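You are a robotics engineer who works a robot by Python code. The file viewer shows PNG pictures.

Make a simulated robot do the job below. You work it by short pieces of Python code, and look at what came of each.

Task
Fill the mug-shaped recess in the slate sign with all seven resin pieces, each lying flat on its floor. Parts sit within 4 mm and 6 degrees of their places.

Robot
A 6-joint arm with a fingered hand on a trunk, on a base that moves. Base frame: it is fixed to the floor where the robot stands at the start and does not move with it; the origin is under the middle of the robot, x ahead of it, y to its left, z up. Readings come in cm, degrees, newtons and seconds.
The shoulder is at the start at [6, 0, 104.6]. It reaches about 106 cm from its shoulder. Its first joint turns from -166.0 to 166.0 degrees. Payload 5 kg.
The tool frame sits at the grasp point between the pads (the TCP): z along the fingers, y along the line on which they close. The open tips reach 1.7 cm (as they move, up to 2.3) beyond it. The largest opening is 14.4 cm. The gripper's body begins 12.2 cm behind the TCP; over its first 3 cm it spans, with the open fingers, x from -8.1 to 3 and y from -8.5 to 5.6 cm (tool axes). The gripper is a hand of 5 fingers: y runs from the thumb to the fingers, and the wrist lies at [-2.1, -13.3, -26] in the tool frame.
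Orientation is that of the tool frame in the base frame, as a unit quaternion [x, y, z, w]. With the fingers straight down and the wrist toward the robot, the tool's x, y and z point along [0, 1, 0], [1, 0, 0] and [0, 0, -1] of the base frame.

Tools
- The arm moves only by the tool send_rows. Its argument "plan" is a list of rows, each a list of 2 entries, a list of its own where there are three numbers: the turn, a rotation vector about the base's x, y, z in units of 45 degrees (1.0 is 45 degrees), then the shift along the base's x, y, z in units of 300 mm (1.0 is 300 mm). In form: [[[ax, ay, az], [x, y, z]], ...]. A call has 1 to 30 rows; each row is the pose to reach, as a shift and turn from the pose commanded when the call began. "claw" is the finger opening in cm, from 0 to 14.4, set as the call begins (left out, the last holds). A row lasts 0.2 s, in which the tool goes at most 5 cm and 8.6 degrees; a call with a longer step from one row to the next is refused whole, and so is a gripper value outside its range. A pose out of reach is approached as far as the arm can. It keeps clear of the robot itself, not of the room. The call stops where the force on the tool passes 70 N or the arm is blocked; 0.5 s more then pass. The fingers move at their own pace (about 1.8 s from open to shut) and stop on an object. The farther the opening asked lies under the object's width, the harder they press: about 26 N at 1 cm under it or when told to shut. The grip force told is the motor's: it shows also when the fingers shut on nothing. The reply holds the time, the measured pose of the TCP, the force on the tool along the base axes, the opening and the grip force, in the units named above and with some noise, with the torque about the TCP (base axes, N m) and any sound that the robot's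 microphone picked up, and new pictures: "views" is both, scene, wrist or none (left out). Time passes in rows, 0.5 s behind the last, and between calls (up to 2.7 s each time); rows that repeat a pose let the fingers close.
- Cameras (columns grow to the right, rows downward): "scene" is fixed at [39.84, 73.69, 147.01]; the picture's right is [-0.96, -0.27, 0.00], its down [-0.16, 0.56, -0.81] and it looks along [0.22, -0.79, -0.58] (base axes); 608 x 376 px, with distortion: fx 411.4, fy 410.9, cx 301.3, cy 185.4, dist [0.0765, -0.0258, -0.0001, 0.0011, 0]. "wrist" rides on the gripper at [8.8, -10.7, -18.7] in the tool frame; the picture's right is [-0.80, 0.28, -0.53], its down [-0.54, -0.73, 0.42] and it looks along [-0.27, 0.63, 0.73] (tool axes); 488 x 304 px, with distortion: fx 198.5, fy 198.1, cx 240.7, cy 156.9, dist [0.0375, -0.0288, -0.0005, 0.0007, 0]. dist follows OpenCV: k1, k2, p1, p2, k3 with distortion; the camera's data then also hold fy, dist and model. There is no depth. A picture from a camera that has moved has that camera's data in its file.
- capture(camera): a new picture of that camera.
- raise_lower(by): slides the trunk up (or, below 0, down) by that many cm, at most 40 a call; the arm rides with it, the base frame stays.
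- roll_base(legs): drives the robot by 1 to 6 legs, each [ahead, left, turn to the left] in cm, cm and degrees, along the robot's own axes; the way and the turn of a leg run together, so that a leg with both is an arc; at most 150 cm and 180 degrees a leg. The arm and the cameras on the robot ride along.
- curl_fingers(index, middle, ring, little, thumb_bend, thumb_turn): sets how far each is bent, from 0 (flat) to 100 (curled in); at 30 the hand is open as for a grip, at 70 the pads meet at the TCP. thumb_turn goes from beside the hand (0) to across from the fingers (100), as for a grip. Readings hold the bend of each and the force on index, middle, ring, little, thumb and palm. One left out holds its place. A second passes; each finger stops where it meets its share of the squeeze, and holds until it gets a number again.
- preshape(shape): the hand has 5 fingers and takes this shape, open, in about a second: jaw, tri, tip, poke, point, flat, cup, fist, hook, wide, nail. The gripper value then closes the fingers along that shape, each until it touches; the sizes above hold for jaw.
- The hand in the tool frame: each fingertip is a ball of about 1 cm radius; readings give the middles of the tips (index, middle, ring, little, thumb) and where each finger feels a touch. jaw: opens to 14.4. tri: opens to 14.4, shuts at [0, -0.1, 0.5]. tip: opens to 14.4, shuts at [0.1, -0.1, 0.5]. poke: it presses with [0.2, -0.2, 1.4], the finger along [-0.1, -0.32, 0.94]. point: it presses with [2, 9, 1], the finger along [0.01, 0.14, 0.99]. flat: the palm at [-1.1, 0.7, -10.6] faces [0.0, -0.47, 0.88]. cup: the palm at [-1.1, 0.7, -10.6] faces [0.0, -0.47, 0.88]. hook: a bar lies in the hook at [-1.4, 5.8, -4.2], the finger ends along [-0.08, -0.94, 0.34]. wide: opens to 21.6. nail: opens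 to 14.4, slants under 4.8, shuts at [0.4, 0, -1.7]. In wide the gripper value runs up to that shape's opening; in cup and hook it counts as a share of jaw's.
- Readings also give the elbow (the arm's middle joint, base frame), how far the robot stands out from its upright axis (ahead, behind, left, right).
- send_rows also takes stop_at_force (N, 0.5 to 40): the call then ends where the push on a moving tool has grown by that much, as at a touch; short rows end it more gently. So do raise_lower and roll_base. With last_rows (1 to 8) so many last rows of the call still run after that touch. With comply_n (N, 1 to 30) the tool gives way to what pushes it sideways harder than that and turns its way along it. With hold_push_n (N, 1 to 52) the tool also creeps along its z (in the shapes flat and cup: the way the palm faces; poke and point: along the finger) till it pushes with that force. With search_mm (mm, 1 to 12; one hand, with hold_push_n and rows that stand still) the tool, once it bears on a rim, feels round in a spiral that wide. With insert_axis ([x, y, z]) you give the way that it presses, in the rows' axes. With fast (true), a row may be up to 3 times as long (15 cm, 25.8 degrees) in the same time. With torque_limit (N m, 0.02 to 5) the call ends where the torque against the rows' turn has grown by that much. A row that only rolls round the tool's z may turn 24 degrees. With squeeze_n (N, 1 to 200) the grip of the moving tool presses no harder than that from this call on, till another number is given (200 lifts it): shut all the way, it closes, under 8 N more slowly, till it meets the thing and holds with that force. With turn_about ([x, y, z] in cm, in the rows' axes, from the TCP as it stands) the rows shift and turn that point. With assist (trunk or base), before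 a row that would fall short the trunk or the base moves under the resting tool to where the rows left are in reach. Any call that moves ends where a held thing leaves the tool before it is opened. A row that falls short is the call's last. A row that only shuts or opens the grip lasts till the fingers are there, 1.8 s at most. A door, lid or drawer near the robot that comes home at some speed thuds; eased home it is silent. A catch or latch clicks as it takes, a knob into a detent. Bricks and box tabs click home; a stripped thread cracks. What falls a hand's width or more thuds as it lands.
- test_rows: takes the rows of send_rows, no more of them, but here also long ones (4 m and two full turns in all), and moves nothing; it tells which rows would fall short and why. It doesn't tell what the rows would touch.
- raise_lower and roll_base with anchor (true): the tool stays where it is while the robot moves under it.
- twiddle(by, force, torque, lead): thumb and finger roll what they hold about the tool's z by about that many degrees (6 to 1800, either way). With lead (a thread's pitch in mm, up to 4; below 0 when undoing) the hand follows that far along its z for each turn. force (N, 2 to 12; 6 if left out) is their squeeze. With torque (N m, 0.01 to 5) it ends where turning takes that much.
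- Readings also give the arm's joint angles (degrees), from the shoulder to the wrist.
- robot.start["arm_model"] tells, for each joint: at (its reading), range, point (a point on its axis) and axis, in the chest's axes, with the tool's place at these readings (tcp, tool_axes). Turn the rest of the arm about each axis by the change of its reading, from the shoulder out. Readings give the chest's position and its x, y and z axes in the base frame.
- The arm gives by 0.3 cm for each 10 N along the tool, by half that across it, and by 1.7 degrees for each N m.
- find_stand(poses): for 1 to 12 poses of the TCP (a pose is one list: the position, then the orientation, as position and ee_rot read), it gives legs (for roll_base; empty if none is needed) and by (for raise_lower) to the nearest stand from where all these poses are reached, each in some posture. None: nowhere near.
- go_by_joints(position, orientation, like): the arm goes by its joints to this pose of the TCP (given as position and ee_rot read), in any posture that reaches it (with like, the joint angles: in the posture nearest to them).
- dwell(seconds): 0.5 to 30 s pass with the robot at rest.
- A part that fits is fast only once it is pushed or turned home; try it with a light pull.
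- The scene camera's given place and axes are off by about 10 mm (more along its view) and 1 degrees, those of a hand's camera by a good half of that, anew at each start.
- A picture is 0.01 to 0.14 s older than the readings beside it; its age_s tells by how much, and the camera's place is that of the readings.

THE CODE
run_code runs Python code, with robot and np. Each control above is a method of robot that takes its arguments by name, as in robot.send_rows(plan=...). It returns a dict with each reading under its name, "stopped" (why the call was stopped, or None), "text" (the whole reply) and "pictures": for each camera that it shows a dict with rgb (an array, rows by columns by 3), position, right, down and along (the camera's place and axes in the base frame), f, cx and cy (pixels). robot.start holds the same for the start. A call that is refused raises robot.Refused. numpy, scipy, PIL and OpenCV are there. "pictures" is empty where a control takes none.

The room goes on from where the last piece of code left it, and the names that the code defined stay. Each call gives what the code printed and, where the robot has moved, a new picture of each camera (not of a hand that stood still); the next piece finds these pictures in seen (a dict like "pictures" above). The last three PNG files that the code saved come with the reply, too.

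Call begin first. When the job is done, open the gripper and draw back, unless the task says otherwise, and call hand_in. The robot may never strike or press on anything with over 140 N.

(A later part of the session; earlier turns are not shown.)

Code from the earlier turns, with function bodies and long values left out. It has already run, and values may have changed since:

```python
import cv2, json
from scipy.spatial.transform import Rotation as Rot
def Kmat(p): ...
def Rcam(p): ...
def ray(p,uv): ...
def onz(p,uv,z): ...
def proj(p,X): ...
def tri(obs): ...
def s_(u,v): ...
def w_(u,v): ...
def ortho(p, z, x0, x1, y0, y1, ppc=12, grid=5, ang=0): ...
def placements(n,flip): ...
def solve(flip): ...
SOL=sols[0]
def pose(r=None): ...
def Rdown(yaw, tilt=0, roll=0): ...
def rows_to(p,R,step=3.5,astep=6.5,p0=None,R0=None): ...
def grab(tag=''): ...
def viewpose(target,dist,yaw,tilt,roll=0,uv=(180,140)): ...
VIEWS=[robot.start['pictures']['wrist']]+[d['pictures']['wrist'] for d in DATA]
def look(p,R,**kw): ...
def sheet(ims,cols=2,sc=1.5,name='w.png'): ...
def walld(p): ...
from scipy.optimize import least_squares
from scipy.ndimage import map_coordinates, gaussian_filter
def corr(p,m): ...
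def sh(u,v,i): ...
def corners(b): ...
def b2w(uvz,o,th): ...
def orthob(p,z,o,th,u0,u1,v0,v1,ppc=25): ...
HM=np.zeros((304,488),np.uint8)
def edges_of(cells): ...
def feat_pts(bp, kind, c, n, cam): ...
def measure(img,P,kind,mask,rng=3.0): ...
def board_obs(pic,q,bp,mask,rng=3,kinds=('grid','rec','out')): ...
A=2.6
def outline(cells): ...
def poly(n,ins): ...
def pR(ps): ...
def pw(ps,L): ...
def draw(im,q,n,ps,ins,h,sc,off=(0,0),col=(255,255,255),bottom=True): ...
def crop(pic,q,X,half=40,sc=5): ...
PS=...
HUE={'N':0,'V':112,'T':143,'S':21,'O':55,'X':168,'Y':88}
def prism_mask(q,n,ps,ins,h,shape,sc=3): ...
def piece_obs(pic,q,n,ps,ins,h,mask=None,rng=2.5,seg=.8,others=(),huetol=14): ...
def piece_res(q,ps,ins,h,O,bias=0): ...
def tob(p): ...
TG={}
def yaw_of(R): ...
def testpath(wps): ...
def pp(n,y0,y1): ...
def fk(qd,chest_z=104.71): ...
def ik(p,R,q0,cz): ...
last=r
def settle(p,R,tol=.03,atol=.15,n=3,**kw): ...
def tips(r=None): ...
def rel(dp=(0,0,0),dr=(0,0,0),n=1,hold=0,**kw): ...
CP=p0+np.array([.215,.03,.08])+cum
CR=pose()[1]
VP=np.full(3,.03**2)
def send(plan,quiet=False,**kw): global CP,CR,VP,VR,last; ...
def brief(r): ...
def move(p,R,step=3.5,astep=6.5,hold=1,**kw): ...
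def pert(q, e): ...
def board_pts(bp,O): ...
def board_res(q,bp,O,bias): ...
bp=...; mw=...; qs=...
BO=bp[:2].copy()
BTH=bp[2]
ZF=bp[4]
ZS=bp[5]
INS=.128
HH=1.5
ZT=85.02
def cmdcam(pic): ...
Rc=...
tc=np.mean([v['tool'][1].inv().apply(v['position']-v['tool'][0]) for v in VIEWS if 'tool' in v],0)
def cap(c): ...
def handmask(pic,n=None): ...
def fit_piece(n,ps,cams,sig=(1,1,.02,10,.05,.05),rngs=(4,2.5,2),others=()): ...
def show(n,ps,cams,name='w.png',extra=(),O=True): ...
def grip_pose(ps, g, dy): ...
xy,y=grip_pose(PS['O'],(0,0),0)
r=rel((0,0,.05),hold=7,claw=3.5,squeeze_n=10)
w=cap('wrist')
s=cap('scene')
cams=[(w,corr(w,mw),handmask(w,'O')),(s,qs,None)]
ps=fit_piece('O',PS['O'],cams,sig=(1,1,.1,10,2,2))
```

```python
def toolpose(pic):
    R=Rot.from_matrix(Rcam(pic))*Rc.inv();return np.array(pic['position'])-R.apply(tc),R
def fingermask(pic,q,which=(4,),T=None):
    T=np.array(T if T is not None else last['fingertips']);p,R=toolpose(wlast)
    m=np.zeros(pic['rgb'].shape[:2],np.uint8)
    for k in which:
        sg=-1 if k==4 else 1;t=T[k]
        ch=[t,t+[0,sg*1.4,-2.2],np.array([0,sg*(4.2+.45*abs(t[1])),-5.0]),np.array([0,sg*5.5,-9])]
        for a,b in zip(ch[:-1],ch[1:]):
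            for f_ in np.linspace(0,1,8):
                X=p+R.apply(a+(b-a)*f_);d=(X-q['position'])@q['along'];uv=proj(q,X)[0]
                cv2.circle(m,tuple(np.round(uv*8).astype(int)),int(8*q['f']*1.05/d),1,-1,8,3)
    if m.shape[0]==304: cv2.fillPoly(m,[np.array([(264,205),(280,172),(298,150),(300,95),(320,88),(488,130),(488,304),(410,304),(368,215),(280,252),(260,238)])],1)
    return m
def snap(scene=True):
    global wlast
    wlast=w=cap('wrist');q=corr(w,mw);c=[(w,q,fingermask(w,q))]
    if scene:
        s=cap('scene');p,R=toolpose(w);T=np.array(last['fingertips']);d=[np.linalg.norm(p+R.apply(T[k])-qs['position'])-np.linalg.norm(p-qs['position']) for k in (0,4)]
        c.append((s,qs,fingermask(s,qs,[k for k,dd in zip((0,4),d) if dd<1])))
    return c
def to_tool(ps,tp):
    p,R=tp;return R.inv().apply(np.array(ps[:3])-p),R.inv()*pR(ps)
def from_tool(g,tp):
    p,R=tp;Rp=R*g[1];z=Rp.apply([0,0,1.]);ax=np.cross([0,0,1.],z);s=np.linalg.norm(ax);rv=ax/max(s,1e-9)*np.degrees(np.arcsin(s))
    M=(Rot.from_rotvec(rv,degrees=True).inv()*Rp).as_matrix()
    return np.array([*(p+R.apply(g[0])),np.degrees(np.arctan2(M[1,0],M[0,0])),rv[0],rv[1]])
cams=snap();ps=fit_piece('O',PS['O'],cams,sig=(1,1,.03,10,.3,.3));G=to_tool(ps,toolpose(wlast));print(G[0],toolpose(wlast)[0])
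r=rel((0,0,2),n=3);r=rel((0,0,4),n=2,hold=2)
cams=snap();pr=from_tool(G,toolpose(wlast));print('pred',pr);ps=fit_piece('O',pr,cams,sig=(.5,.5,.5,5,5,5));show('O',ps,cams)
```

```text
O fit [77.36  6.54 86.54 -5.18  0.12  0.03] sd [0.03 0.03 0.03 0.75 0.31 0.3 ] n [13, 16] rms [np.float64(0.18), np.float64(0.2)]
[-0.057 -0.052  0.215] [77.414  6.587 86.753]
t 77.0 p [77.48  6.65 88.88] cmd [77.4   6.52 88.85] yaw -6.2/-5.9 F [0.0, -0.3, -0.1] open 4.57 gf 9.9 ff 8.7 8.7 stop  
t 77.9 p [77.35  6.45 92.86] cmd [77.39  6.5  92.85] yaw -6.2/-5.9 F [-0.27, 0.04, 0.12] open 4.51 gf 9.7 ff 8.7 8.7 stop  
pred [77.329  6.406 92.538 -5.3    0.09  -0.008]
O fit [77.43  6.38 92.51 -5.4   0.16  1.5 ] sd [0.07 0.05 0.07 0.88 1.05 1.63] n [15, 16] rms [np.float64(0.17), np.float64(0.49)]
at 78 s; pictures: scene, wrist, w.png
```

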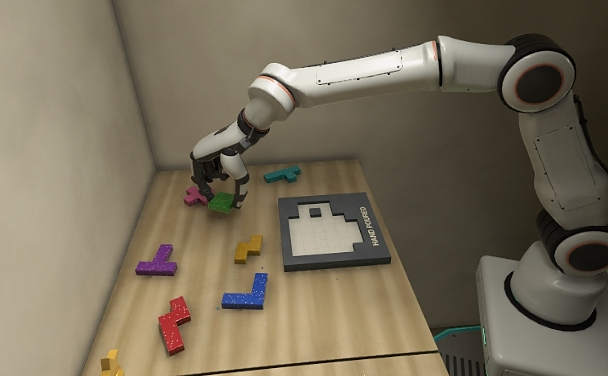

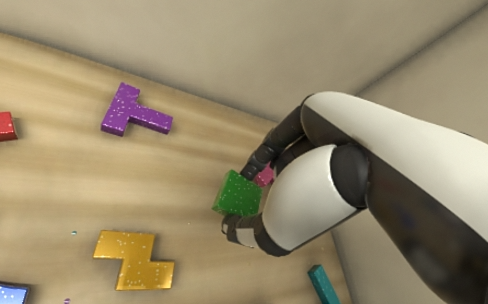

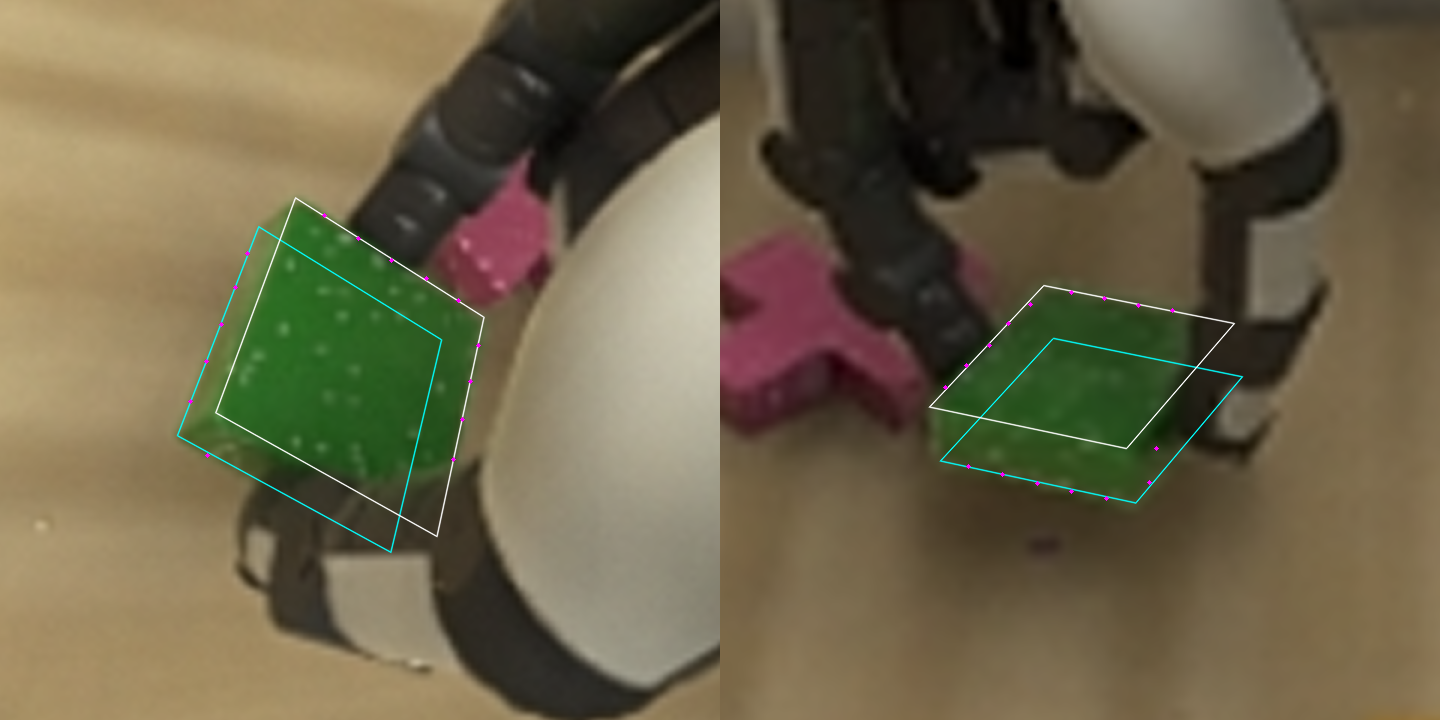

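```python
PLACED={}
def refine_cam(pic,held=None,verbose=True):
    # wrist camera pose from the sign (and pieces placed) in the same picture
    q0=corr(pic,mw);m=cv2.dilate(fingermask(pic,q0,(0,4)),np.ones((5,5),np.uint8))|HM
    occ=list(PLACED.items())+([held] if held else [])
    mb=m.copy()
    for n,ps in occ: mb|=cv2.dilate(prism_mask(q0,n,ps,0,HH,m.shape,1),np.ones((3,3),np.uint8))
    e=np.zeros(6)
    for rg in (2.5,1.6):
        O=board_obs(pic,pert(q0,e),bp,mb,rg)
        f=least_squares(lambda x:np.r_[board_res(pert(q0,x),bp,O,bp[11])/.18,x[:3]/.08,x[3:]/.15],e,loss='soft_l1',f_scale=1.2);e=f.x
    if verbose:print('cam corr',e.round(2),'n',len(O),'rms',np.std(board_res(pert(q0,e),bp,O,bp[11])).round(2) if O else None,'sd',np.sqrt(np.diag(np.linalg.inv(f.jac.T@f.jac))).round(2))
    return pert(q0,e),e
def truetool(pic,e):
    p,R=toolpose(pic);return p+e[:3],Rot.from_rotvec(e[3:],degrees=True)*R
def err_b(ps,n,sym=360):
    d=tob(ps)-tob(TG[n]);return np.r_[d,ps[2]-TG[n][2],(ps[3]-TG[n][3]+sym/2)%sym-sym/2,ps[4],ps[5]]
SYM={'O':90,'X':90,'S':180,'N':360,'Y':360,'T':360,'V':360}
def slip(pic0,pic1,n,G):
    # glitter motion on the top face between two wrist pictures, px
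    q=corr(pic0,mw);ps=from_tool(G,toolpose(pic0));m=prism_mask(q,n,ps,INS+.25,0,(304,488),1)&(1-fingermask(pic0,q))
    def hp(p):
        g=p['rgb'].astype(np.float32).mean(2);g=np.log(g+8);return cv2.GaussianBlur(g,(0,0),.7)-cv2.GaussianBlur(g,(0,0),2)
    a,b=hp(pic0),hp(pic1);yy,xx=np.nonzero(m);c=np.array([xx.mean(),yy.mean()]);va=a[yy,xx];best=None
    def r(x):
        t=np.radians(x[2]);X=c[0]+(xx-c[0])*np.cos(t)-(yy-c[1])*np.sin(t)+x[0];Y=c[1]+(xx-c[0])*np.sin(t)+(yy-c[1])*np.cos(t)+x[1]
        vb=map_coordinates(b,[Y,X],order=3);return (vb-vb.mean())/vb.std()-(va-va.mean())/va.std()
    f=least_squares(r,[0,0,0],diff_step=None,method='lm',x_scale=1,jac=lambda x:np.array([(r(x+d*.05)-r(x-d*.05))/.1 for d in np.eye(3)]).T)
    print('slip px',f.x.round(2),'ncc',round(1-np.mean(f.fun**2)/2,2));return f.x
def tool_for(n,G,k=0,dz=0,bias=(0,0)):
    t=np.array(TG[n]);t[3]+=k;t[2]+=dz;t[:2]=b2w([*(tob(t)+bias),0],BO,BTH)[0][:2]
    R=pR(t)*G[1].inv();return t[:3]-R.apply(G[0]),R
WG=wlast
p,R=tool_for('O',G,90,5);print(p,yaw_of(R))
r=move(p,R,step=3,astep=5);p,R=tool_for('O',G,90,1.4);r=move(p,R,step=1,hold=2)
def measure_held(n,G,showit=True):
    cams=snap();q,e=refine_cam(wlast,(n,from_tool(G,toolpose(wlast))));slip(WG,wlast,n,G)
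    ps=from_tool(G,truetool(wlast,e));print('held err (u,v,z,yaw,rx,ry)',err_b(ps,n,SYM[n]).round(2))
    cams[0]=(wlast,q,cams[0][2])
    p2=fit_piece(n,ps,cams[:1],sig=(.5,.5,.02,5,.2,.2),rngs=(2,));print(' wrist',err_b(p2,n,SYM[n]).round(2))
    p3=fit_piece(n,ps,cams[1:],sig=(.5,.5,.02,5,.2,.2),rngs=(2,));print(' scene',err_b(p3,n,SYM[n]).round(2))
    p4=fit_piece(n,ps,cams,sig=(.5,.5,.3,5,3,3),rngs=(2,));print(' both ',err_b(p4,n,SYM[n]).round(2))
    if showit:show(n,ps,cams,extra=[(n,np.array(TG[n])+[0,0,ZS-ZF-HH,0,0,0])])
    return ps,p2,p3,p4
M=measure_held('O',G)
```

```text
[49.667  2.61  93.109] 20.0579451625035
t 80.1 p [56.69  3.62 93.06] cmd [56.69  3.6  93.04] yaw 13.8/13.5 F [0.0, -0.9, 0.6] open 3.03 gf 10.0 ff 0.1 0.1 stop stopped in row 9: the held thing left the tool; the commande 
t 82.3 p [49.67  2.67 89.7 ] cmd [49.67  2.63 89.58] yaw 20.2/20.1 F [-0.32, -0.25, 0.05] open 3.44 gf 0.0 ff 0.0 0.0 stop  
cam corr [-0.09 -0.01  0.07 -0.03 -0.01 -0.16] n 43 rms 0.1 sd [0.02 0.01 0.02 0.09 0.1  0.06]
slip px [ 0.75 -2.72 -2.68] ncc 0.08
held err (u,v,z,yaw,rx,ry) [-0.04 -0.06  1.53  0.18  0.44 -1.11]
O fit [49.56  2.56 89.42 21.17  0.44 -1.11] sd [0.5  0.5  0.02 5.   0.2  0.2 ] n [0] rms [0]
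 wrist [-0.04 -0.06  1.53  0.18  0.44 -1.11]
O fit [49.56  2.56 89.42 21.17  0.44 -1.11] sd [0.5  0.5  0.02 5.   0.2  0.2 ] n [0] rms [0]
 scene [-0.04 -0.06  1.53  0.18  0.44 -1.11]
O fit [49.56  2.56 89.42 21.17  0.44 -1.11] sd [0.5 0.5 0.3 5.  3.  3. ] n [0, 0] rms [0, 0]
 both  [-0.04 -0.06  1.53  0.18  0.44 -1.11]
at 82 s; pictures: scene, wrist, w.png
```

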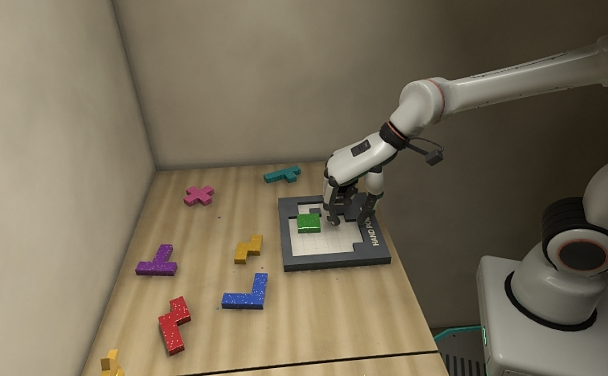

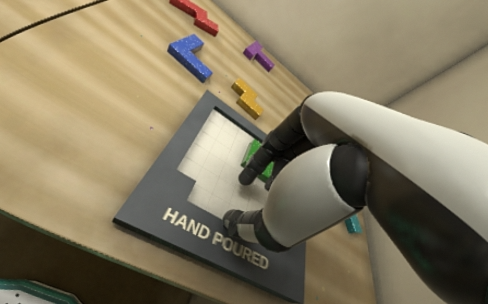

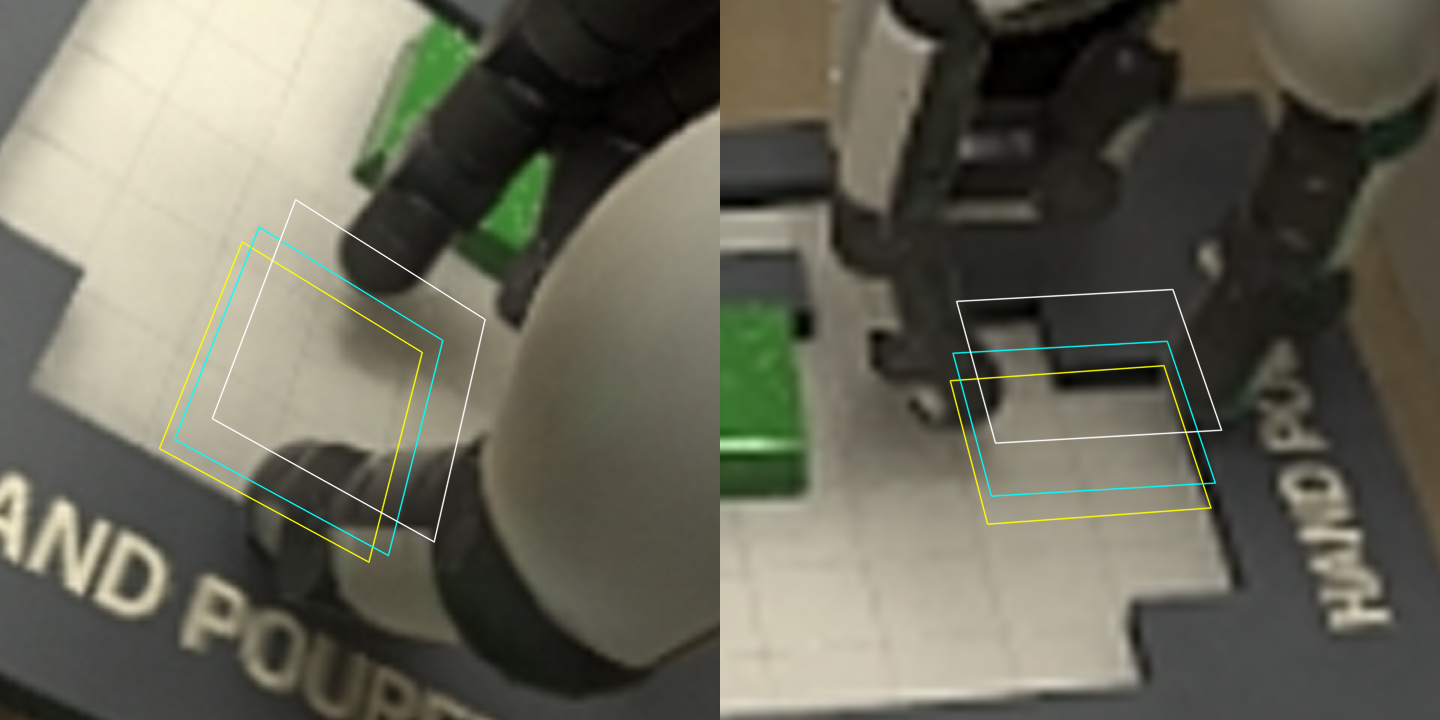

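```python
r=rel((0,0,5),n=2)
p,R=viewpose([57,4,87],29,20,25,0,uv=(170,130));print(p);r=move(p,R,hold=2)
cams=snap();q,e=refine_cam(wlast)
c=onz(qs,(308.5,220),ZF+HH)[0];print(c,tob(c)/A)
cams[0]=(wlast,q,cams[0][2])
ps=fit_piece('O',[c[0],c[1],ZF+HH,20,0,0],cams,sig=(1,1,.3,10,3,3),rngs=(6,4,2,2));show('O',ps,cams);print(tob(ps)/A)
```

```text
t 83.8 p [49.67  2.7  94.46] cmd [49.67  2.65 94.55] yaw 20.2/20.1 F [-0.2, -0.4, -0.2] open 3.44 gf 0.1 ff 0.0 0.1 stop  
[57.431 -7.779 93.714]
t 85.6 p [57.36 -7.75 93.69] cmd [57.4  -7.77 93.71] yaw 20.1/20.0 F [-0.09, -0.28, 0.06] open 3.44 gf 0.0 ff 0.0 0.0 stop  
cam corr [ 0.   -0.15 -0.03 -0.    0.07 -0.  ] n 97 rms 0.18 sd [0.02 0.01 0.02 0.08 0.08 0.03]
[58.405  3.318 87.893] [3.928 4.255]
O fit [58.45  3.5  87.97 18.03  0.53 -1.32] sd [0.03 0.02 0.04 0.61 1.2  1.5 ] n [20, 19] rms [np.float64(0.2), np.float64(0.17)]
[3.869 4.296]
at 86 s; pictures: scene, wrist, w.png
```

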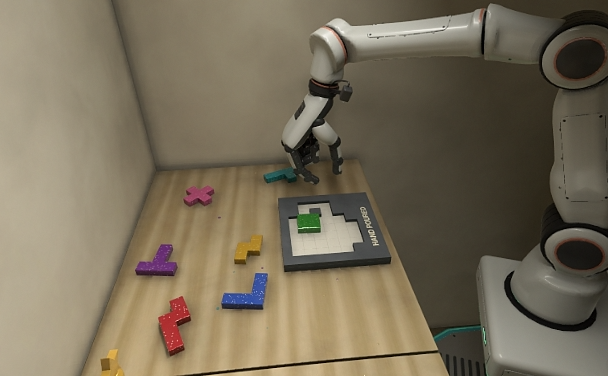

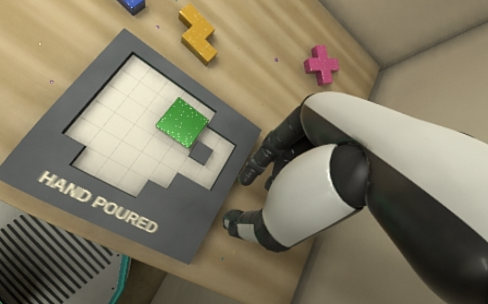

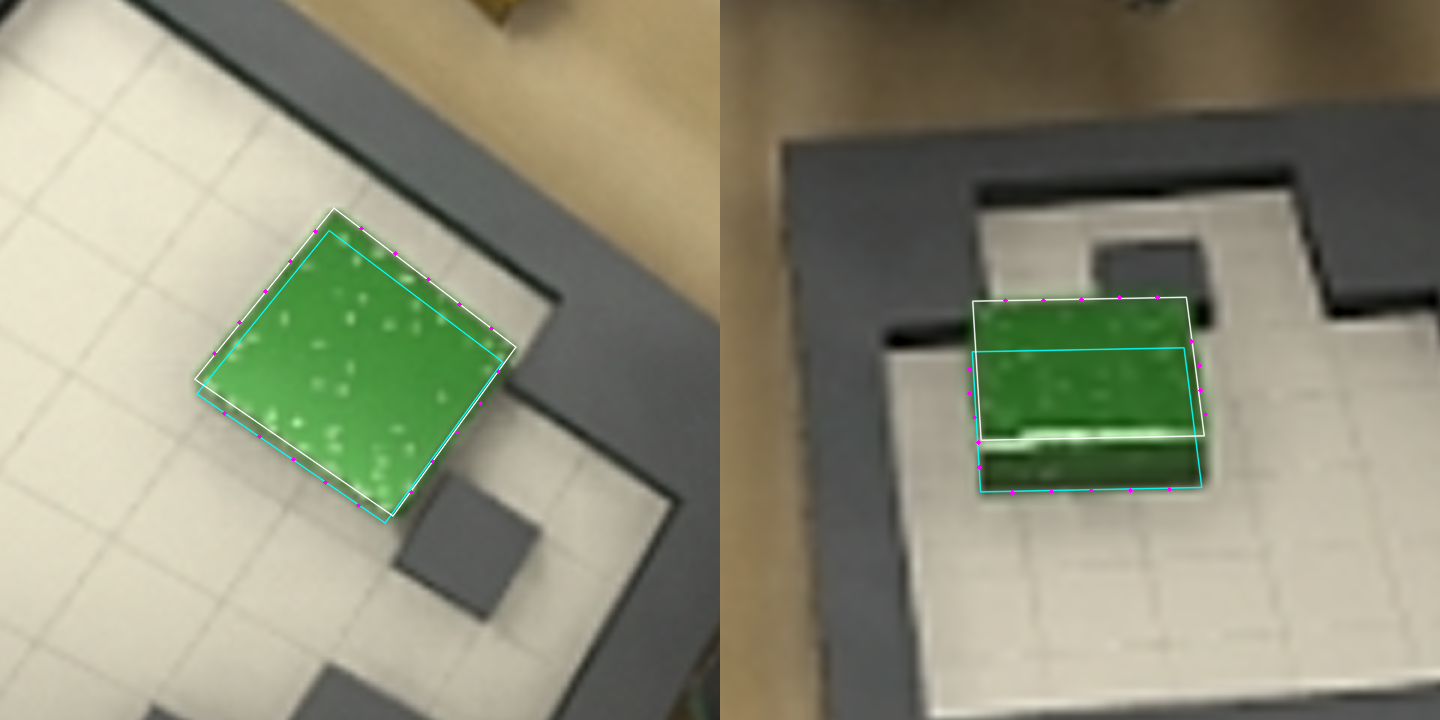

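```python
PS['O']=[ps[0],ps[1],ZF+HH,ps[3],0,0]
class Stop(Exception):pass
def go(p,R,**kw):
    r=move(p,R,**kw)
    if r['stopped']: raise Stop(r['stopped'])
    return r
go([58,5,96],Rdown(20));go([54,26,93],Rdown(10))
def setshape(s):
    global last,CP,CR,VP
    r=robot.preshape(shape=s);last=r;return r
def touchinfo(r):
    p,R=pose(r);w=cap('wrist');pt,Rt=toolpose(w);T=np.array(r['fingertips'])[[0,4]]
    print('   tool z %.2f (read %.2f)'%(pt[2],p[2]),'tips',T.tolist(),'tip heights',(pt+Rt.apply(T))[:,2]-ZT,'touch',r.get('touch'),'F',r.get('mean force'),r['finger forces'])
ims=[]
for shp,op,z0 in [('tip',4.9,87.2),('tip',2.4,87.2),('nail',2.4,85.4),('nail',4.0,85.6),('nail',4.9,87.2)]:
    go([52,26,89],Rdown(10))
    if last['shape']!=shp:setshape(shp)
    go([52,26,89],Rdown(10),claw=op,hold=7,quiet=True)
    move([52,26,z0],Rdown(10),step=.4,stop_at_force=3,quiet=True)
    if not last['stopped']: move([52,26,z0-1.8],Rdown(10),step=.08,hold=0,stop_at_force=3,quiet=True)
    r=rel((0,0,-.1),hold=2,quiet=True);print(shp,op,r['opening']);touchinfo(r)
    ims.append(crop(cap('scene'),qs,[52,26,87],30,8)[0])
go([52,26,89],Rdown(10))
sheet(ims,3,1)
```

```text
t 87.1 p [57.98  5.14 96.03] cmd [57.99  5.06 96.01] yaw 19.8/20.0 F [0.1, 0.4, 0.0] open 3.44 gf 0.0 ff 0.0 0.0 stop  
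t 89.5 p [53.86 25.86 92.77] cmd [53.93 25.93 92.89] yaw 10.4/10.1 F [0.9, 0.4, 0.2] open 3.44 gf 0.1 ff 0.1 0.1 stop  
t 90.5 p [52.09 25.93 89.08] cmd [52.03 25.98 89.03] yaw 10.4/10.1 F [-0.9, 0.8, -0.4] open 3.44 gf 0.0 ff 0.0 0.0 stop  
t 96.3 p [52.16 25.9  86.78] cmd [52.02 25.99 86.78] yaw 10.4/10.0 F [0.3, -0.3, -0.1] open 4.68 gf 0.0 ff 0.0 0.0 stop stopped in row 10: the force on the tool changed by as much  
tip 4.9 4.8
   tool z 86.60 (read 86.75) tips [[0.1, 3.55, 0.58], [-0.05, -3.57, 0.44]] tip heights [1.017 1.116] touch [[0.54, 3.7, 1.81], None, None, None, [0.51, -4.04, 1.68]] F [-0.12, -0.17, 1.92] [1.2, 0.0, 0.1, 0.1, 0.8, 0.1]
t 98.0 p [51.99 26.02 88.95] cmd [52.   26.   88.96] yaw 9.9/10.0 F [0.9, 0.5, -0.8] open 4.8 gf 0.0 ff 0.0 0.0 stop  
t 104.0 p [52.14 26.1  86.78] cmd [52.01 26.   86.78] yaw 10.0/10.0 F [-0.6, -0.6, 0.3] open 2.25 gf 0.1 ff 0.0 0.1 stop stopped in row 9: the force on the tool changed by as much a 
tip 2.4 2.25
   tool z 86.62 (read 86.77) tips [[0.12, 2.17, 0.58], [-0.08, -2.3, 0.56]] tip heights [1.036 1.031] touch [None, None, None, None, [0.44, -2.8, 1.71]] F [0.26, 0.37, 1.3] [0.0, 0.0, 0.0, 0.0, 1.5, 0.0]
t 105.3 p [51.89 25.93 89.07] cmd [51.98 25.99 89.05] yaw 10.0/10.0 F [0.2, 0.2, 0.3] open 2.25 gf 0.1 ff 0.1 0.1 stop  
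t 115.7 p [51.97 26.   84.49] cmd [52.02 26.   84.49] yaw 10.0/10.0 F [0.0, -0.1, 1.4] open 2.42 gf 0.0 ff 1.1 0.0 stop stopped in row 15: the force on the tool changed by as much  
nail 2.4 2.46
   tool z 84.37 (read 84.46) tips [[0.25, 2.16, -1.62], [0.26, -2.5, -1.81]] tip heights [0.98  1.143] touch [[0.89, 1.72, -0.64], None, None, None, None] F [0.46, -0.23, 3.75] [3.5, 0.1, 0.0, 0.0, 0.1, 0.0]
t 117.3 p [52.06 25.98 88.89] cmd [52.01 26.   88.91] yaw 10.0/10.0 F [0.2, 0.6, -0.2] open 2.5 gf 0.0 ff 0.0 0.0 stop  
t 126.2 p [52.14 26.03 84.54] cmd [52.   26.01 84.54] yaw 10.0/10.0 F [0.0, 0.8, 1.1] open 3.98 gf 0.1 ff 0.8 0.0 stop stopped in row 19: the force on the tool changed by as much  
nail 4.0 3.97
   tool z 84.37 (read 84.50) tips [[0.24, 3.02, -1.6], [0.17, -3.25, -1.75]] tip heights [0.966 1.079] touch [[0.8, 2.49, -0.55], None, None, None, None] F [0.94, 0.56, 2.59] [2.7, 0.1, 0.0, 0.0, 0.0, 0.0]
t 127.8 p [52.07 25.95 89.03] cmd [52.01 25.99 89.02] yaw 10.0/10.0 F [-1.1, -0.5, 0.4] open 4.05 gf 0.1 ff 0.1 0.0 stop  
nail 4.9 4.88
   tool z 85.29 (read 85.24) tips [[0.17, 3.5, -1.51], [0.17, -3.65, -1.65]] tip heights [1.793 1.903] touch None F [-0.25, -0.22, 0.19] [0.0, 0.0, 0.1, 0.1, 0.0, 0.0]
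t 137.9 p [51.94 26.04 88.81] cmd [51.99 26.01 88.95] yaw 10.0/10.0 F [-0.1, 0.2, -0.2] open 4.88 gf 0.0 ff 0.0 0.0 stop
at 138 s; pictures: scene, wrist, w.png
```

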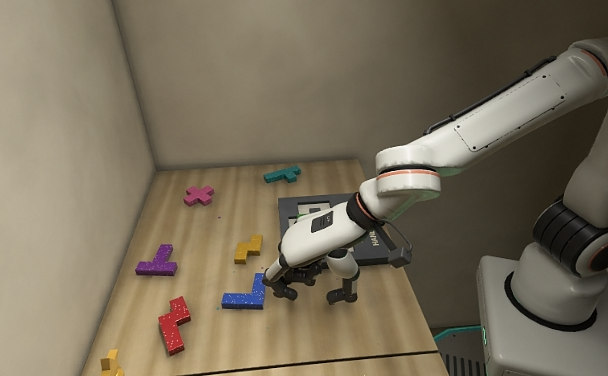

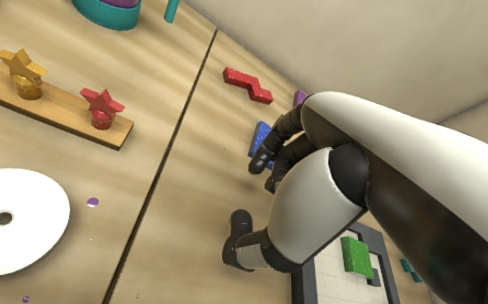

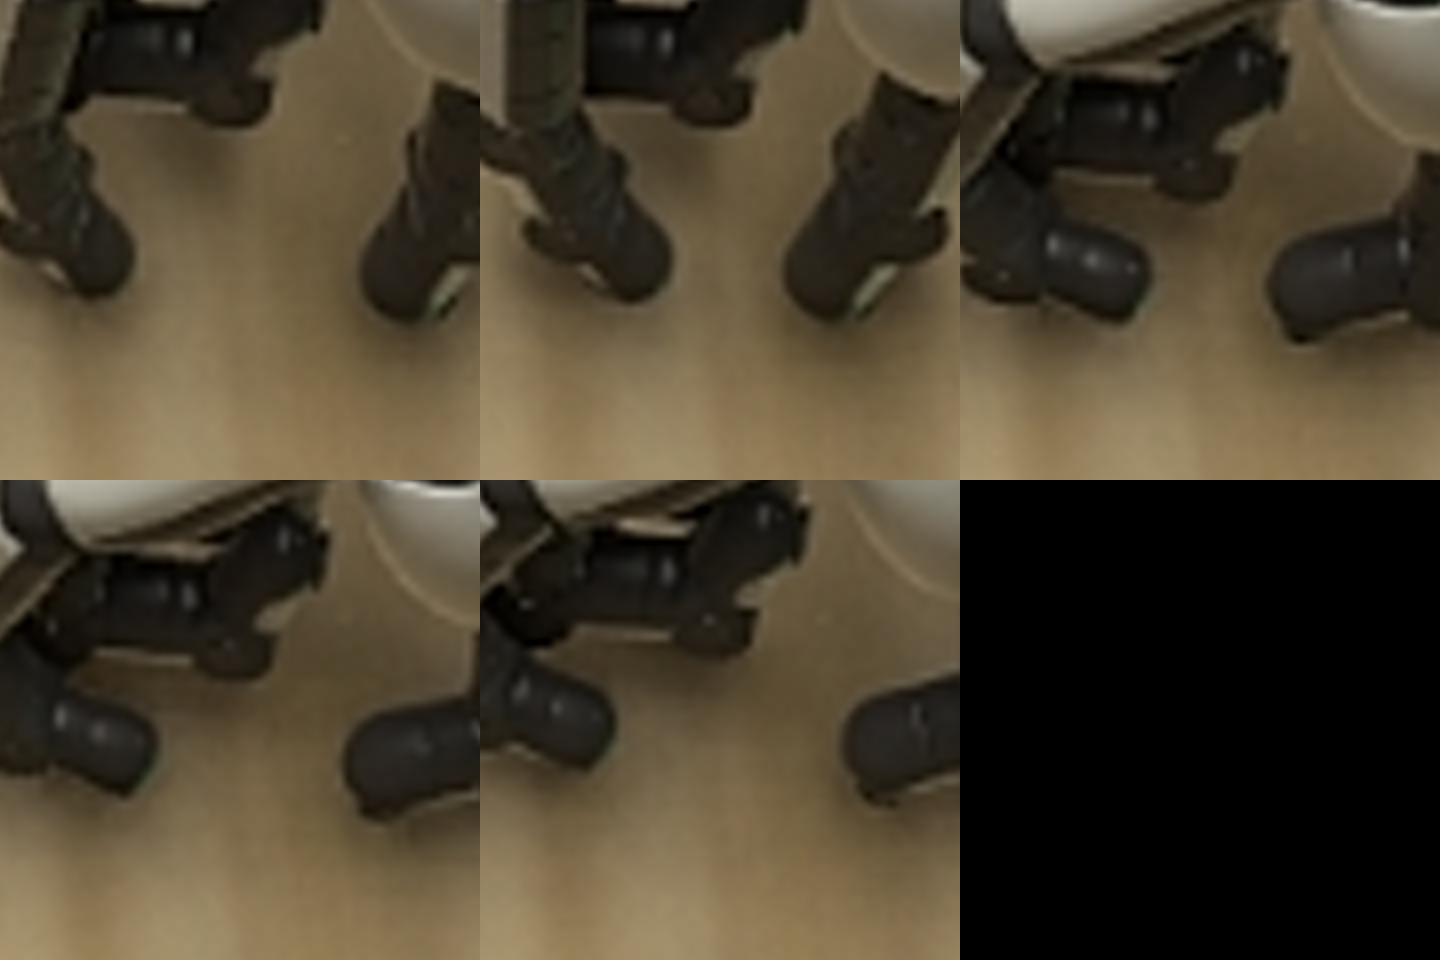

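```python
for op in (5.4,5.9,6.5,7.2,8.0):
    r=rel(hold=3,claw=op,quiet=True);print(op,r['opening'],r['fingertips'][0],r['fingertips'][4])
r=rel(hold=4,claw=5.9,quiet=True)
xy,y=grip_pose(PS['S'],(0,0),90);print(xy,y)
go([52,26,92],Rdown(10));go([*xy,91],Rdown(y));go([*xy,88],Rdown(y),step=1,hold=2)
cams=snap();ps=fit_piece('S',PS['S'],cams);show('S',ps,cams);print(toolpose(wlast)[0])
```

```text
5.4 5.42 [0.11, 3.76, -1.02] [0.12, -3.85, -1.19]
5.9 5.88 [0.02, 4.0, -0.61] [0.06, -4.14, -0.82]
6.5 6.44 [0.02, 4.25, -0.05] [0.12, -4.41, -0.15]
7.2 7.24 [0.02, 4.64, 0.6] [-0.03, -4.8, 0.37]
8.0 7.96 [0.02, 4.91, 0.61] [0.09, -5.08, 0.34]
[69.146 13.451] 12.916702247265945
t 146.7 p [51.94 26.01 92.05] cmd [51.99 26.   92.01] yaw 9.8/10.0 F [-0.2, 0.2, 0.3] open 5.94 gf 0.1 ff 0.0 0.0 stop  
t 149.2 p [69.15 13.59 90.94] cmd [69.15 13.51 90.97] yaw 12.9/12.9 F [-0.2, -0.5, 0.4] open 5.94 gf 0.1 ff 0.1 0.0 stop  
t 150.3 p [69.1  13.47 88.09] cmd [69.13 13.46 88.03] yaw 12.9/12.9 F [-0.31, -0.01, -0.45] open 5.94 gf 0.1 ff 0.0 0.1 stop  
S fit [ 69.15  13.52  86.54 -77.15   0.    -0.  ] sd [0.02 0.03 0.02 0.48 0.05 0.05] n [15, 20] rms [np.float64(0.13), np.float64(0.44)]
[69.115 13.565 88.033]
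at 150 s; pictures: scene, wrist, w.png
```

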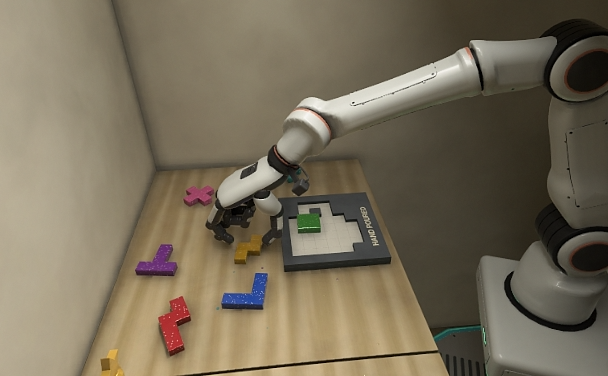

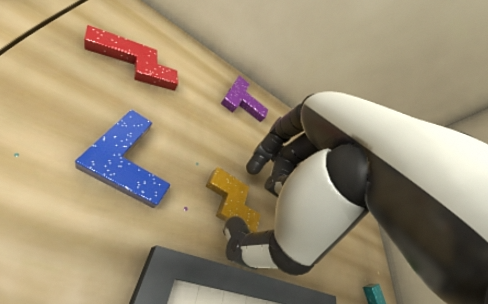

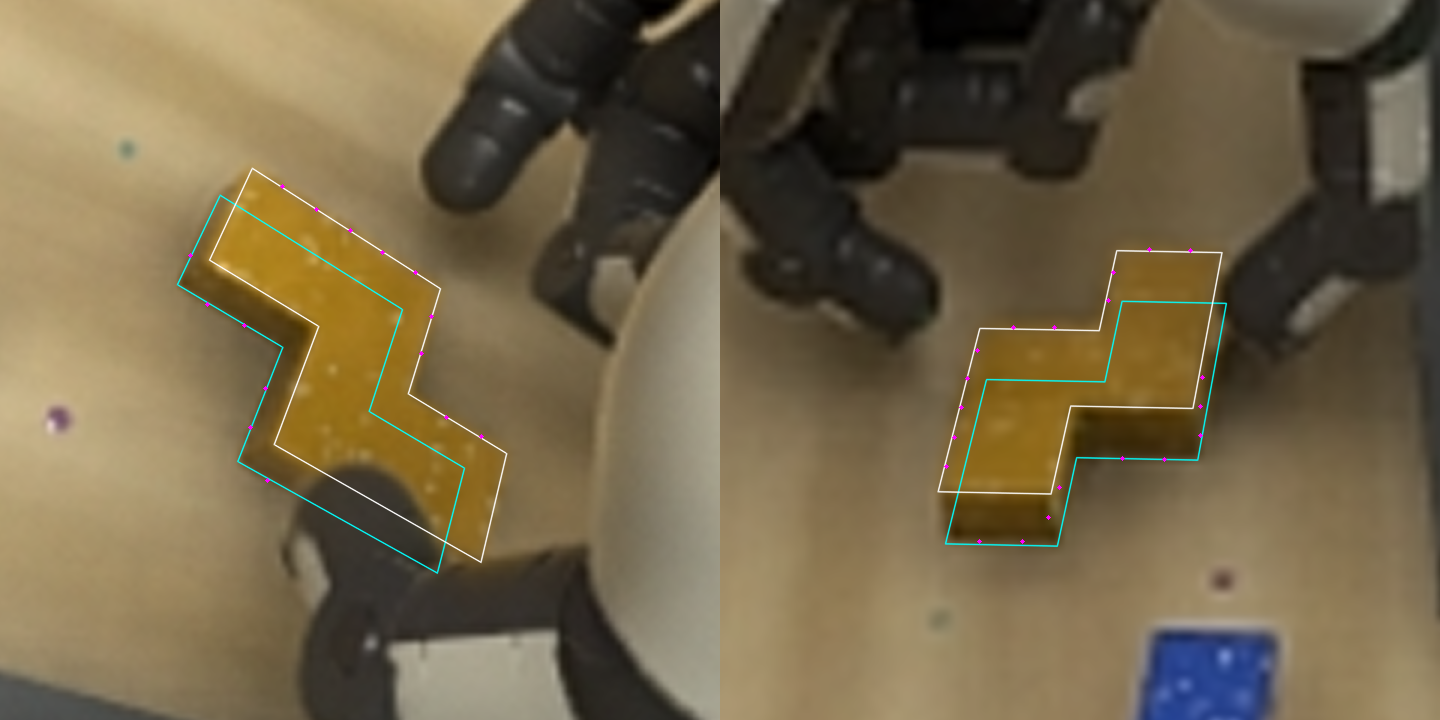

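```python
go([*xy,90.5],Rdown(y));setshape('tip');go([*xy,90],Rdown(y),claw=6.2,hold=7);go([*xy,87.3],Rdown(y),step=.7)
r=move([*xy,86.2],Rdown(y),step=.08,hold=0,stop_at_force=3)
def pinch(claw,sq,push=3,n=10):
    global CP,VP
    r=rel(hold=n,claw=claw,squeeze_n=sq,hold_push_n=push);CP[2]=r['position'][2];VP[2]=.1**2;return r
r=pinch(3.0,6);touchinfo(r)
cams=snap();ps=fit_piece('S',PS['S'],cams,sig=(1,1,.03,10,.3,.3));G=to_tool(ps,toolpose(wlast));WG=wlast;print(G[0])
r=rel((0,0,1.2),n=3,hold=1);touchinfo(r)
for i in range(4):
    cams=snap(False);slip(WG,wlast,'S',G)
    r=rel(hold=7,quiet=True);print(r['opening'],r['fingertips'][0],r['fingertips'][4],r.get('touch'),r['stopped'])
```

```text
t 151.0 p [69.28 13.42 90.59] cmd [69.18 13.44 90.52] yaw 12.9/12.9 F [0.4, 0.0, -0.5] open 5.94 gf 0.0 ff 0.1 0.0 stop  
t 154.0 p [69.14 13.47 90.01] cmd [69.14 13.45 90.  ] yaw 12.9/12.9 F [0.04, 0.09, -0.1] open 6.13 gf 0.0 ff 0.0 0.0 stop  
t 155.3 p [69.13 13.49 87.27] cmd [69.14 13.46 87.29] yaw 13.1/12.9 F [0.4, 0.4, 0.0] open 6.16 gf 0.0 ff 0.1 0.0 stop  
t 158.0 p [69.01 13.47 86.78] cmd [69.14 13.45 86.78] yaw 12.9/12.9 F [0.3, -0.6, 0.6] open 6.15 gf 0.1 ff 1.0 0.1 stop stopped in row 11: the force on the tool changed by as much  
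t 160.8 p [69.03 13.48 86.78] cmd [69.14 13.45 86.78] yaw 12.8/12.9 F [0.09, -0.87, 2.71] open 4.7 gf 6.0 ff 8.2 5.4 stop  
   tool z 86.74 (read 86.78) tips [[0.11, 3.42, 0.6], [0.1, -3.37, 0.41]] tip heights [1.117 1.31 ] touch [[0.1, 2.93, 0.93], None, None, None, [0.05, -2.5, 0.44]] F [0.09, -0.87, 2.71] [8.2, 0.1, 0.0, 0.0, 5.4, 0.0]
S fit [ 69.16  13.45  86.53 -76.84  -0.    -0.05] sd [0.03 0.03 0.03 0.57 0.29 0.3 ] n [13, 13] rms [np.float64(0.1), np.float64(0.28)]
[-0.012  0.018  0.207]
t 161.9 p [69.17 13.47 87.91] cmd [69.15 13.46 87.94] yaw 13.1/12.9 F [0.1, -0.1, -0.1] open 4.68 gf 5.5 ff 5.1 5.1 stop  
   tool z 87.77 (read 87.91) tips [[0.11, 3.42, 0.6], [0.1, -3.37, 0.41]] tip heights [2.142 2.344] touch [[-0.01, 2.58, 0.62], None, None, None, [0.01, -2.5, 0.42]] F None [5.1, 0.0, 0.0, 0.0, 5.1, 0.1]
slip px [-0.03 -0.1  -0.04] ncc 0.98
4.63 [0.11, 3.42, 0.6] [0.24, -3.43, 0.36] [[0.04, 2.58, 0.59], None, None, None, [0.1, -2.5, 0.38]] None
slip px [-0.32 -0.46  0.73] ncc 0.93
4.55 [0.11, 3.42, 0.6] [-0.05, -3.33, 0.38] [[-0.03, 2.63, 0.54], None, None, None, [0.0, -2.52, 0.43]] None
slip px [-0.05 -0.13  0.24] ncc 0.97
4.55 [0.11, 3.42, 0.6] [-0.05, -3.33, 0.38] [[0.01, 2.67, 0.72], None, None, None, [0.05, -2.57, 0.39]] None
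slip px [-0.04 -0.13  0.23] ncc 0.97
4.55 [0.11, 3.42, 0.6] [-0.05, -3.33, 0.38] [[0.07, 2.57, 0.62], None, None, None, [-0.09, -2.52, 0.37]] None
at 169 s; pictures: scene, wrist
```

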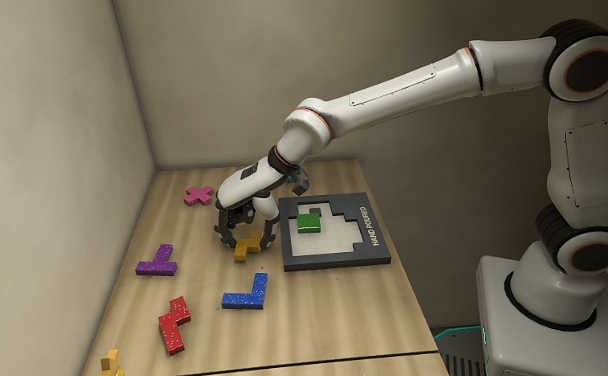

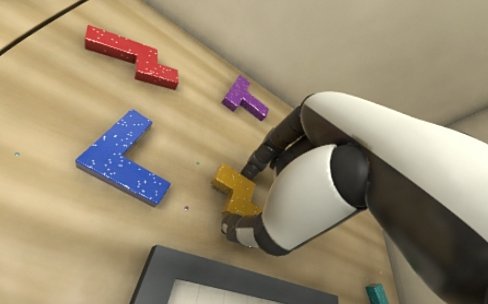

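```python
P1=CP.copy();R1=CR
def chk(n):
    snap(False);s=slip(WG,wlast,n,G);r=last;print('   ',r['opening'],r['gripper_force'],r['fingertips'][0],r['fingertips'][4],r.get('touch'));return s
try:
  for st,ast in [(1,2),(2,3.5),(3,5)]:
    go(P1+[8,-6,0],Rdown(-5),step=st,astep=ast,quiet=True);chk('S')
    go(P1,R1,step=st,astep=ast,quiet=True);chk('S')
except Stop as e:print(e)
```

```text
slip px [ 0.08  0.47 -0.85] ncc 0.92
    4.49 5.2 [-0.01, 3.27, 0.56] [-0.08, -3.45, 0.33] [[0.01, 2.58, 0.53], None, None, None, [-0.08, -2.45, 0.4]]
slip px [0.03 0.23 0.77] ncc 0.95
    4.65 6.2 [0.05, 3.43, 0.62] [0.12, -3.4, 0.42] [[0.04, 2.59, 0.62], None, None, None, [0.1, -2.49, 0.37]]
slip px [ 0.19  0.66 -0.27] ncc 0.9
    4.6 6.1 [0.04, 3.32, 0.54] [0.07, -3.38, 0.34] [[-0.04, 2.63, 0.68], None, None, None, [-0.02, -2.51, 0.42]]
slip px [-0.09  0.27  0.9 ] ncc 0.94
    4.9 5.9 [0.02, 3.3, 0.56] [0.12, -3.5, 0.42] [[0.01, 2.52, 0.56], None, None, None, [0.1, -2.64, 0.41]]
slip px [ 0.14  0.3  -0.15] ncc 0.92
    4.8 5.9 [0.02, 3.3, 0.56] [-0.02, -3.29, 0.41] [[0.03, 2.65, 0.51], None, None, None, [-0.04, -2.49, 0.4]]
slip px [-0.16 -0.02  0.18] ncc 0.96
    4.78 6.2 [0.02, 3.3, 0.56] [-0.02, -3.29, 0.41] [[-0.03, 2.67, 0.5], None, None, None, [-0.01, -2.5, 0.39]]
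at 180 s; pictures: scene, wrist
```

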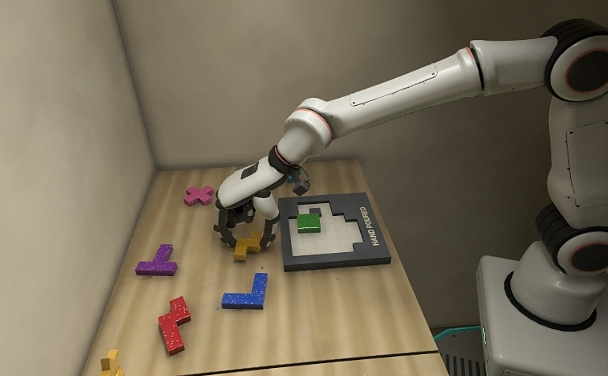

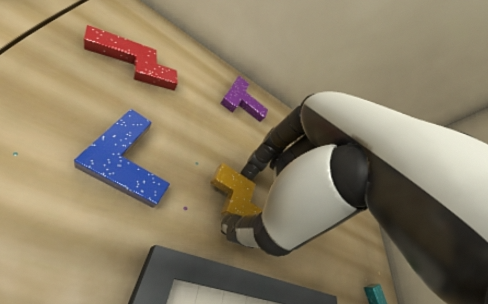

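```python
import io,contextlib
def jitter(n,k=6):
    global last
    S=[];O=[]
    for i in range(k):
        last=robot.dwell(seconds=.5);snap(False)
        with contextlib.redirect_stdout(io.StringIO()): S.append(slip(WG,wlast,n,G))
        O.append((last['opening'],last['gripper_force'],last['finger forces'][0],last['finger forces'][4]))
    print(np.c_[np.array(S),np.array(O)].round(2))
jitter('S')
r=rel(hold=3,squeeze_n=4,claw=3.0);jitter('S')
```

```text
[[-0.07  0.05 -0.18  4.75  6.3   5.6   5.6 ]
 [-0.08  0.06 -0.21  4.75  6.2   5.6   5.7 ]
 [-0.08  0.06 -0.19  4.75  5.7   5.6   5.6 ]
 [-0.08  0.06 -0.19  4.75  5.3   5.6   5.6 ]
 [-0.07  0.06 -0.17  4.75  5.5   5.7   5.6 ]
 [-0.07 -0.1   0.42  4.84  5.8   5.9   5.9 ]]
t 184.5 p [69.11 13.42 87.97] cmd [69.13 13.44 87.95] yaw 13.1/13.0 F [0.06, 0.11, -0.6] open 4.59 gf 4.2 ff 3.6 3.7 stop  
[[-0.2   0.07  0.14  4.68  3.9   3.6   3.6 ]
 [-0.19  0.07  0.16  4.68  3.8   3.6   3.5 ]
 [-0.2   0.06  0.11  4.68  4.2   3.6   3.6 ]
 [-0.19  0.07  0.16  4.68  4.    3.6   3.7 ]
 [-0.19  0.08  0.14  4.68  4.3   3.6   3.6 ]
 [-0.2   0.07  0.15  4.68  3.5   3.6   3.7 ]]
at 188 s; pictures: scene, wrist
```

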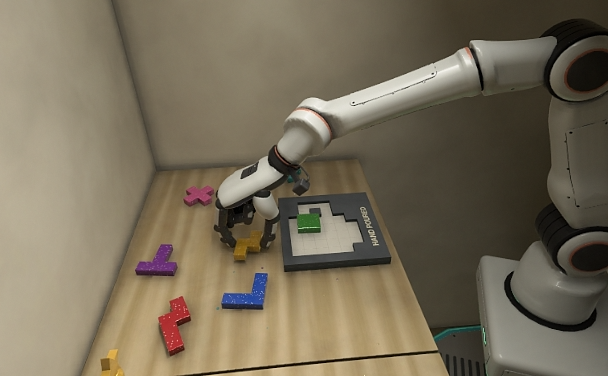

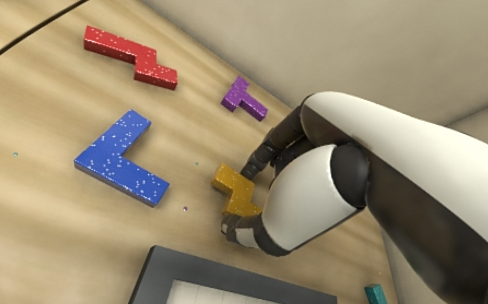

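```python
r=rel((0,0,-.28),hold=2)
cams=snap();pr=from_tool(G,toolpose(wlast));print(pr);p1=fit_piece('S',pr,cams,sig=(.5,.5,.05,5,1,1),rngs=(2,))
r=rel(hold=4,claw=5.6);print(r['text'].split('\n')[-3:])
cams=snap();p2=fit_piece('S',[pr[0],pr[1],86.53,pr[3],0,0],cams);show('S',p2,cams);print('shift',p2-p1)
PS['S']=list(p2)
```

```text
t 188.2 p [69.19 13.36 87.8 ] cmd [69.15 13.42 87.7 ] yaw 13.1/13.0 F [-0.27, -0.08, -0.3] open 4.68 gf 4.2 ff 3.6 3.6 stop  
[ 69.266  13.473  87.485 -76.739  -0.103  -0.301]
S fit [ 69.24  13.48  87.47 -77.18   0.3   -0.54] sd [0.04 0.03 0.04 0.74 0.81 0.91] n [13, 17] rms [np.float64(0.13), np.float64(0.3)]
t 190.2 p [69.19 13.36 87.82] cmd [69.15 13.42 87.7 ] yaw 13.1/13.0 F [-0.04, 0.21, -0.17] open 5.34 gf 0.1 ff 0.0 0.0 stop  
['stands out: [76.1, 31.9, 31.9, 31.9]', 'chest position: [0.13, 0.08, 92.63]', 'chest axes: [[1.0, 0.0, -0.0011], [0.0, 1.0, -0.0007], [0.0011, 0.0007, 1.0]]']
S fit [ 69.43  13.3   86.53 -79.4    0.    -0.  ] sd [0.03 0.03 0.02 0.6  0.05 0.05] n [14, 19] rms [np.float64(0.59), np.float64(0.61)]
shift [ 0.194 -0.181 -0.94  -2.22  -0.297  0.538]
at 190 s; pictures: scene, wrist, w.png
```

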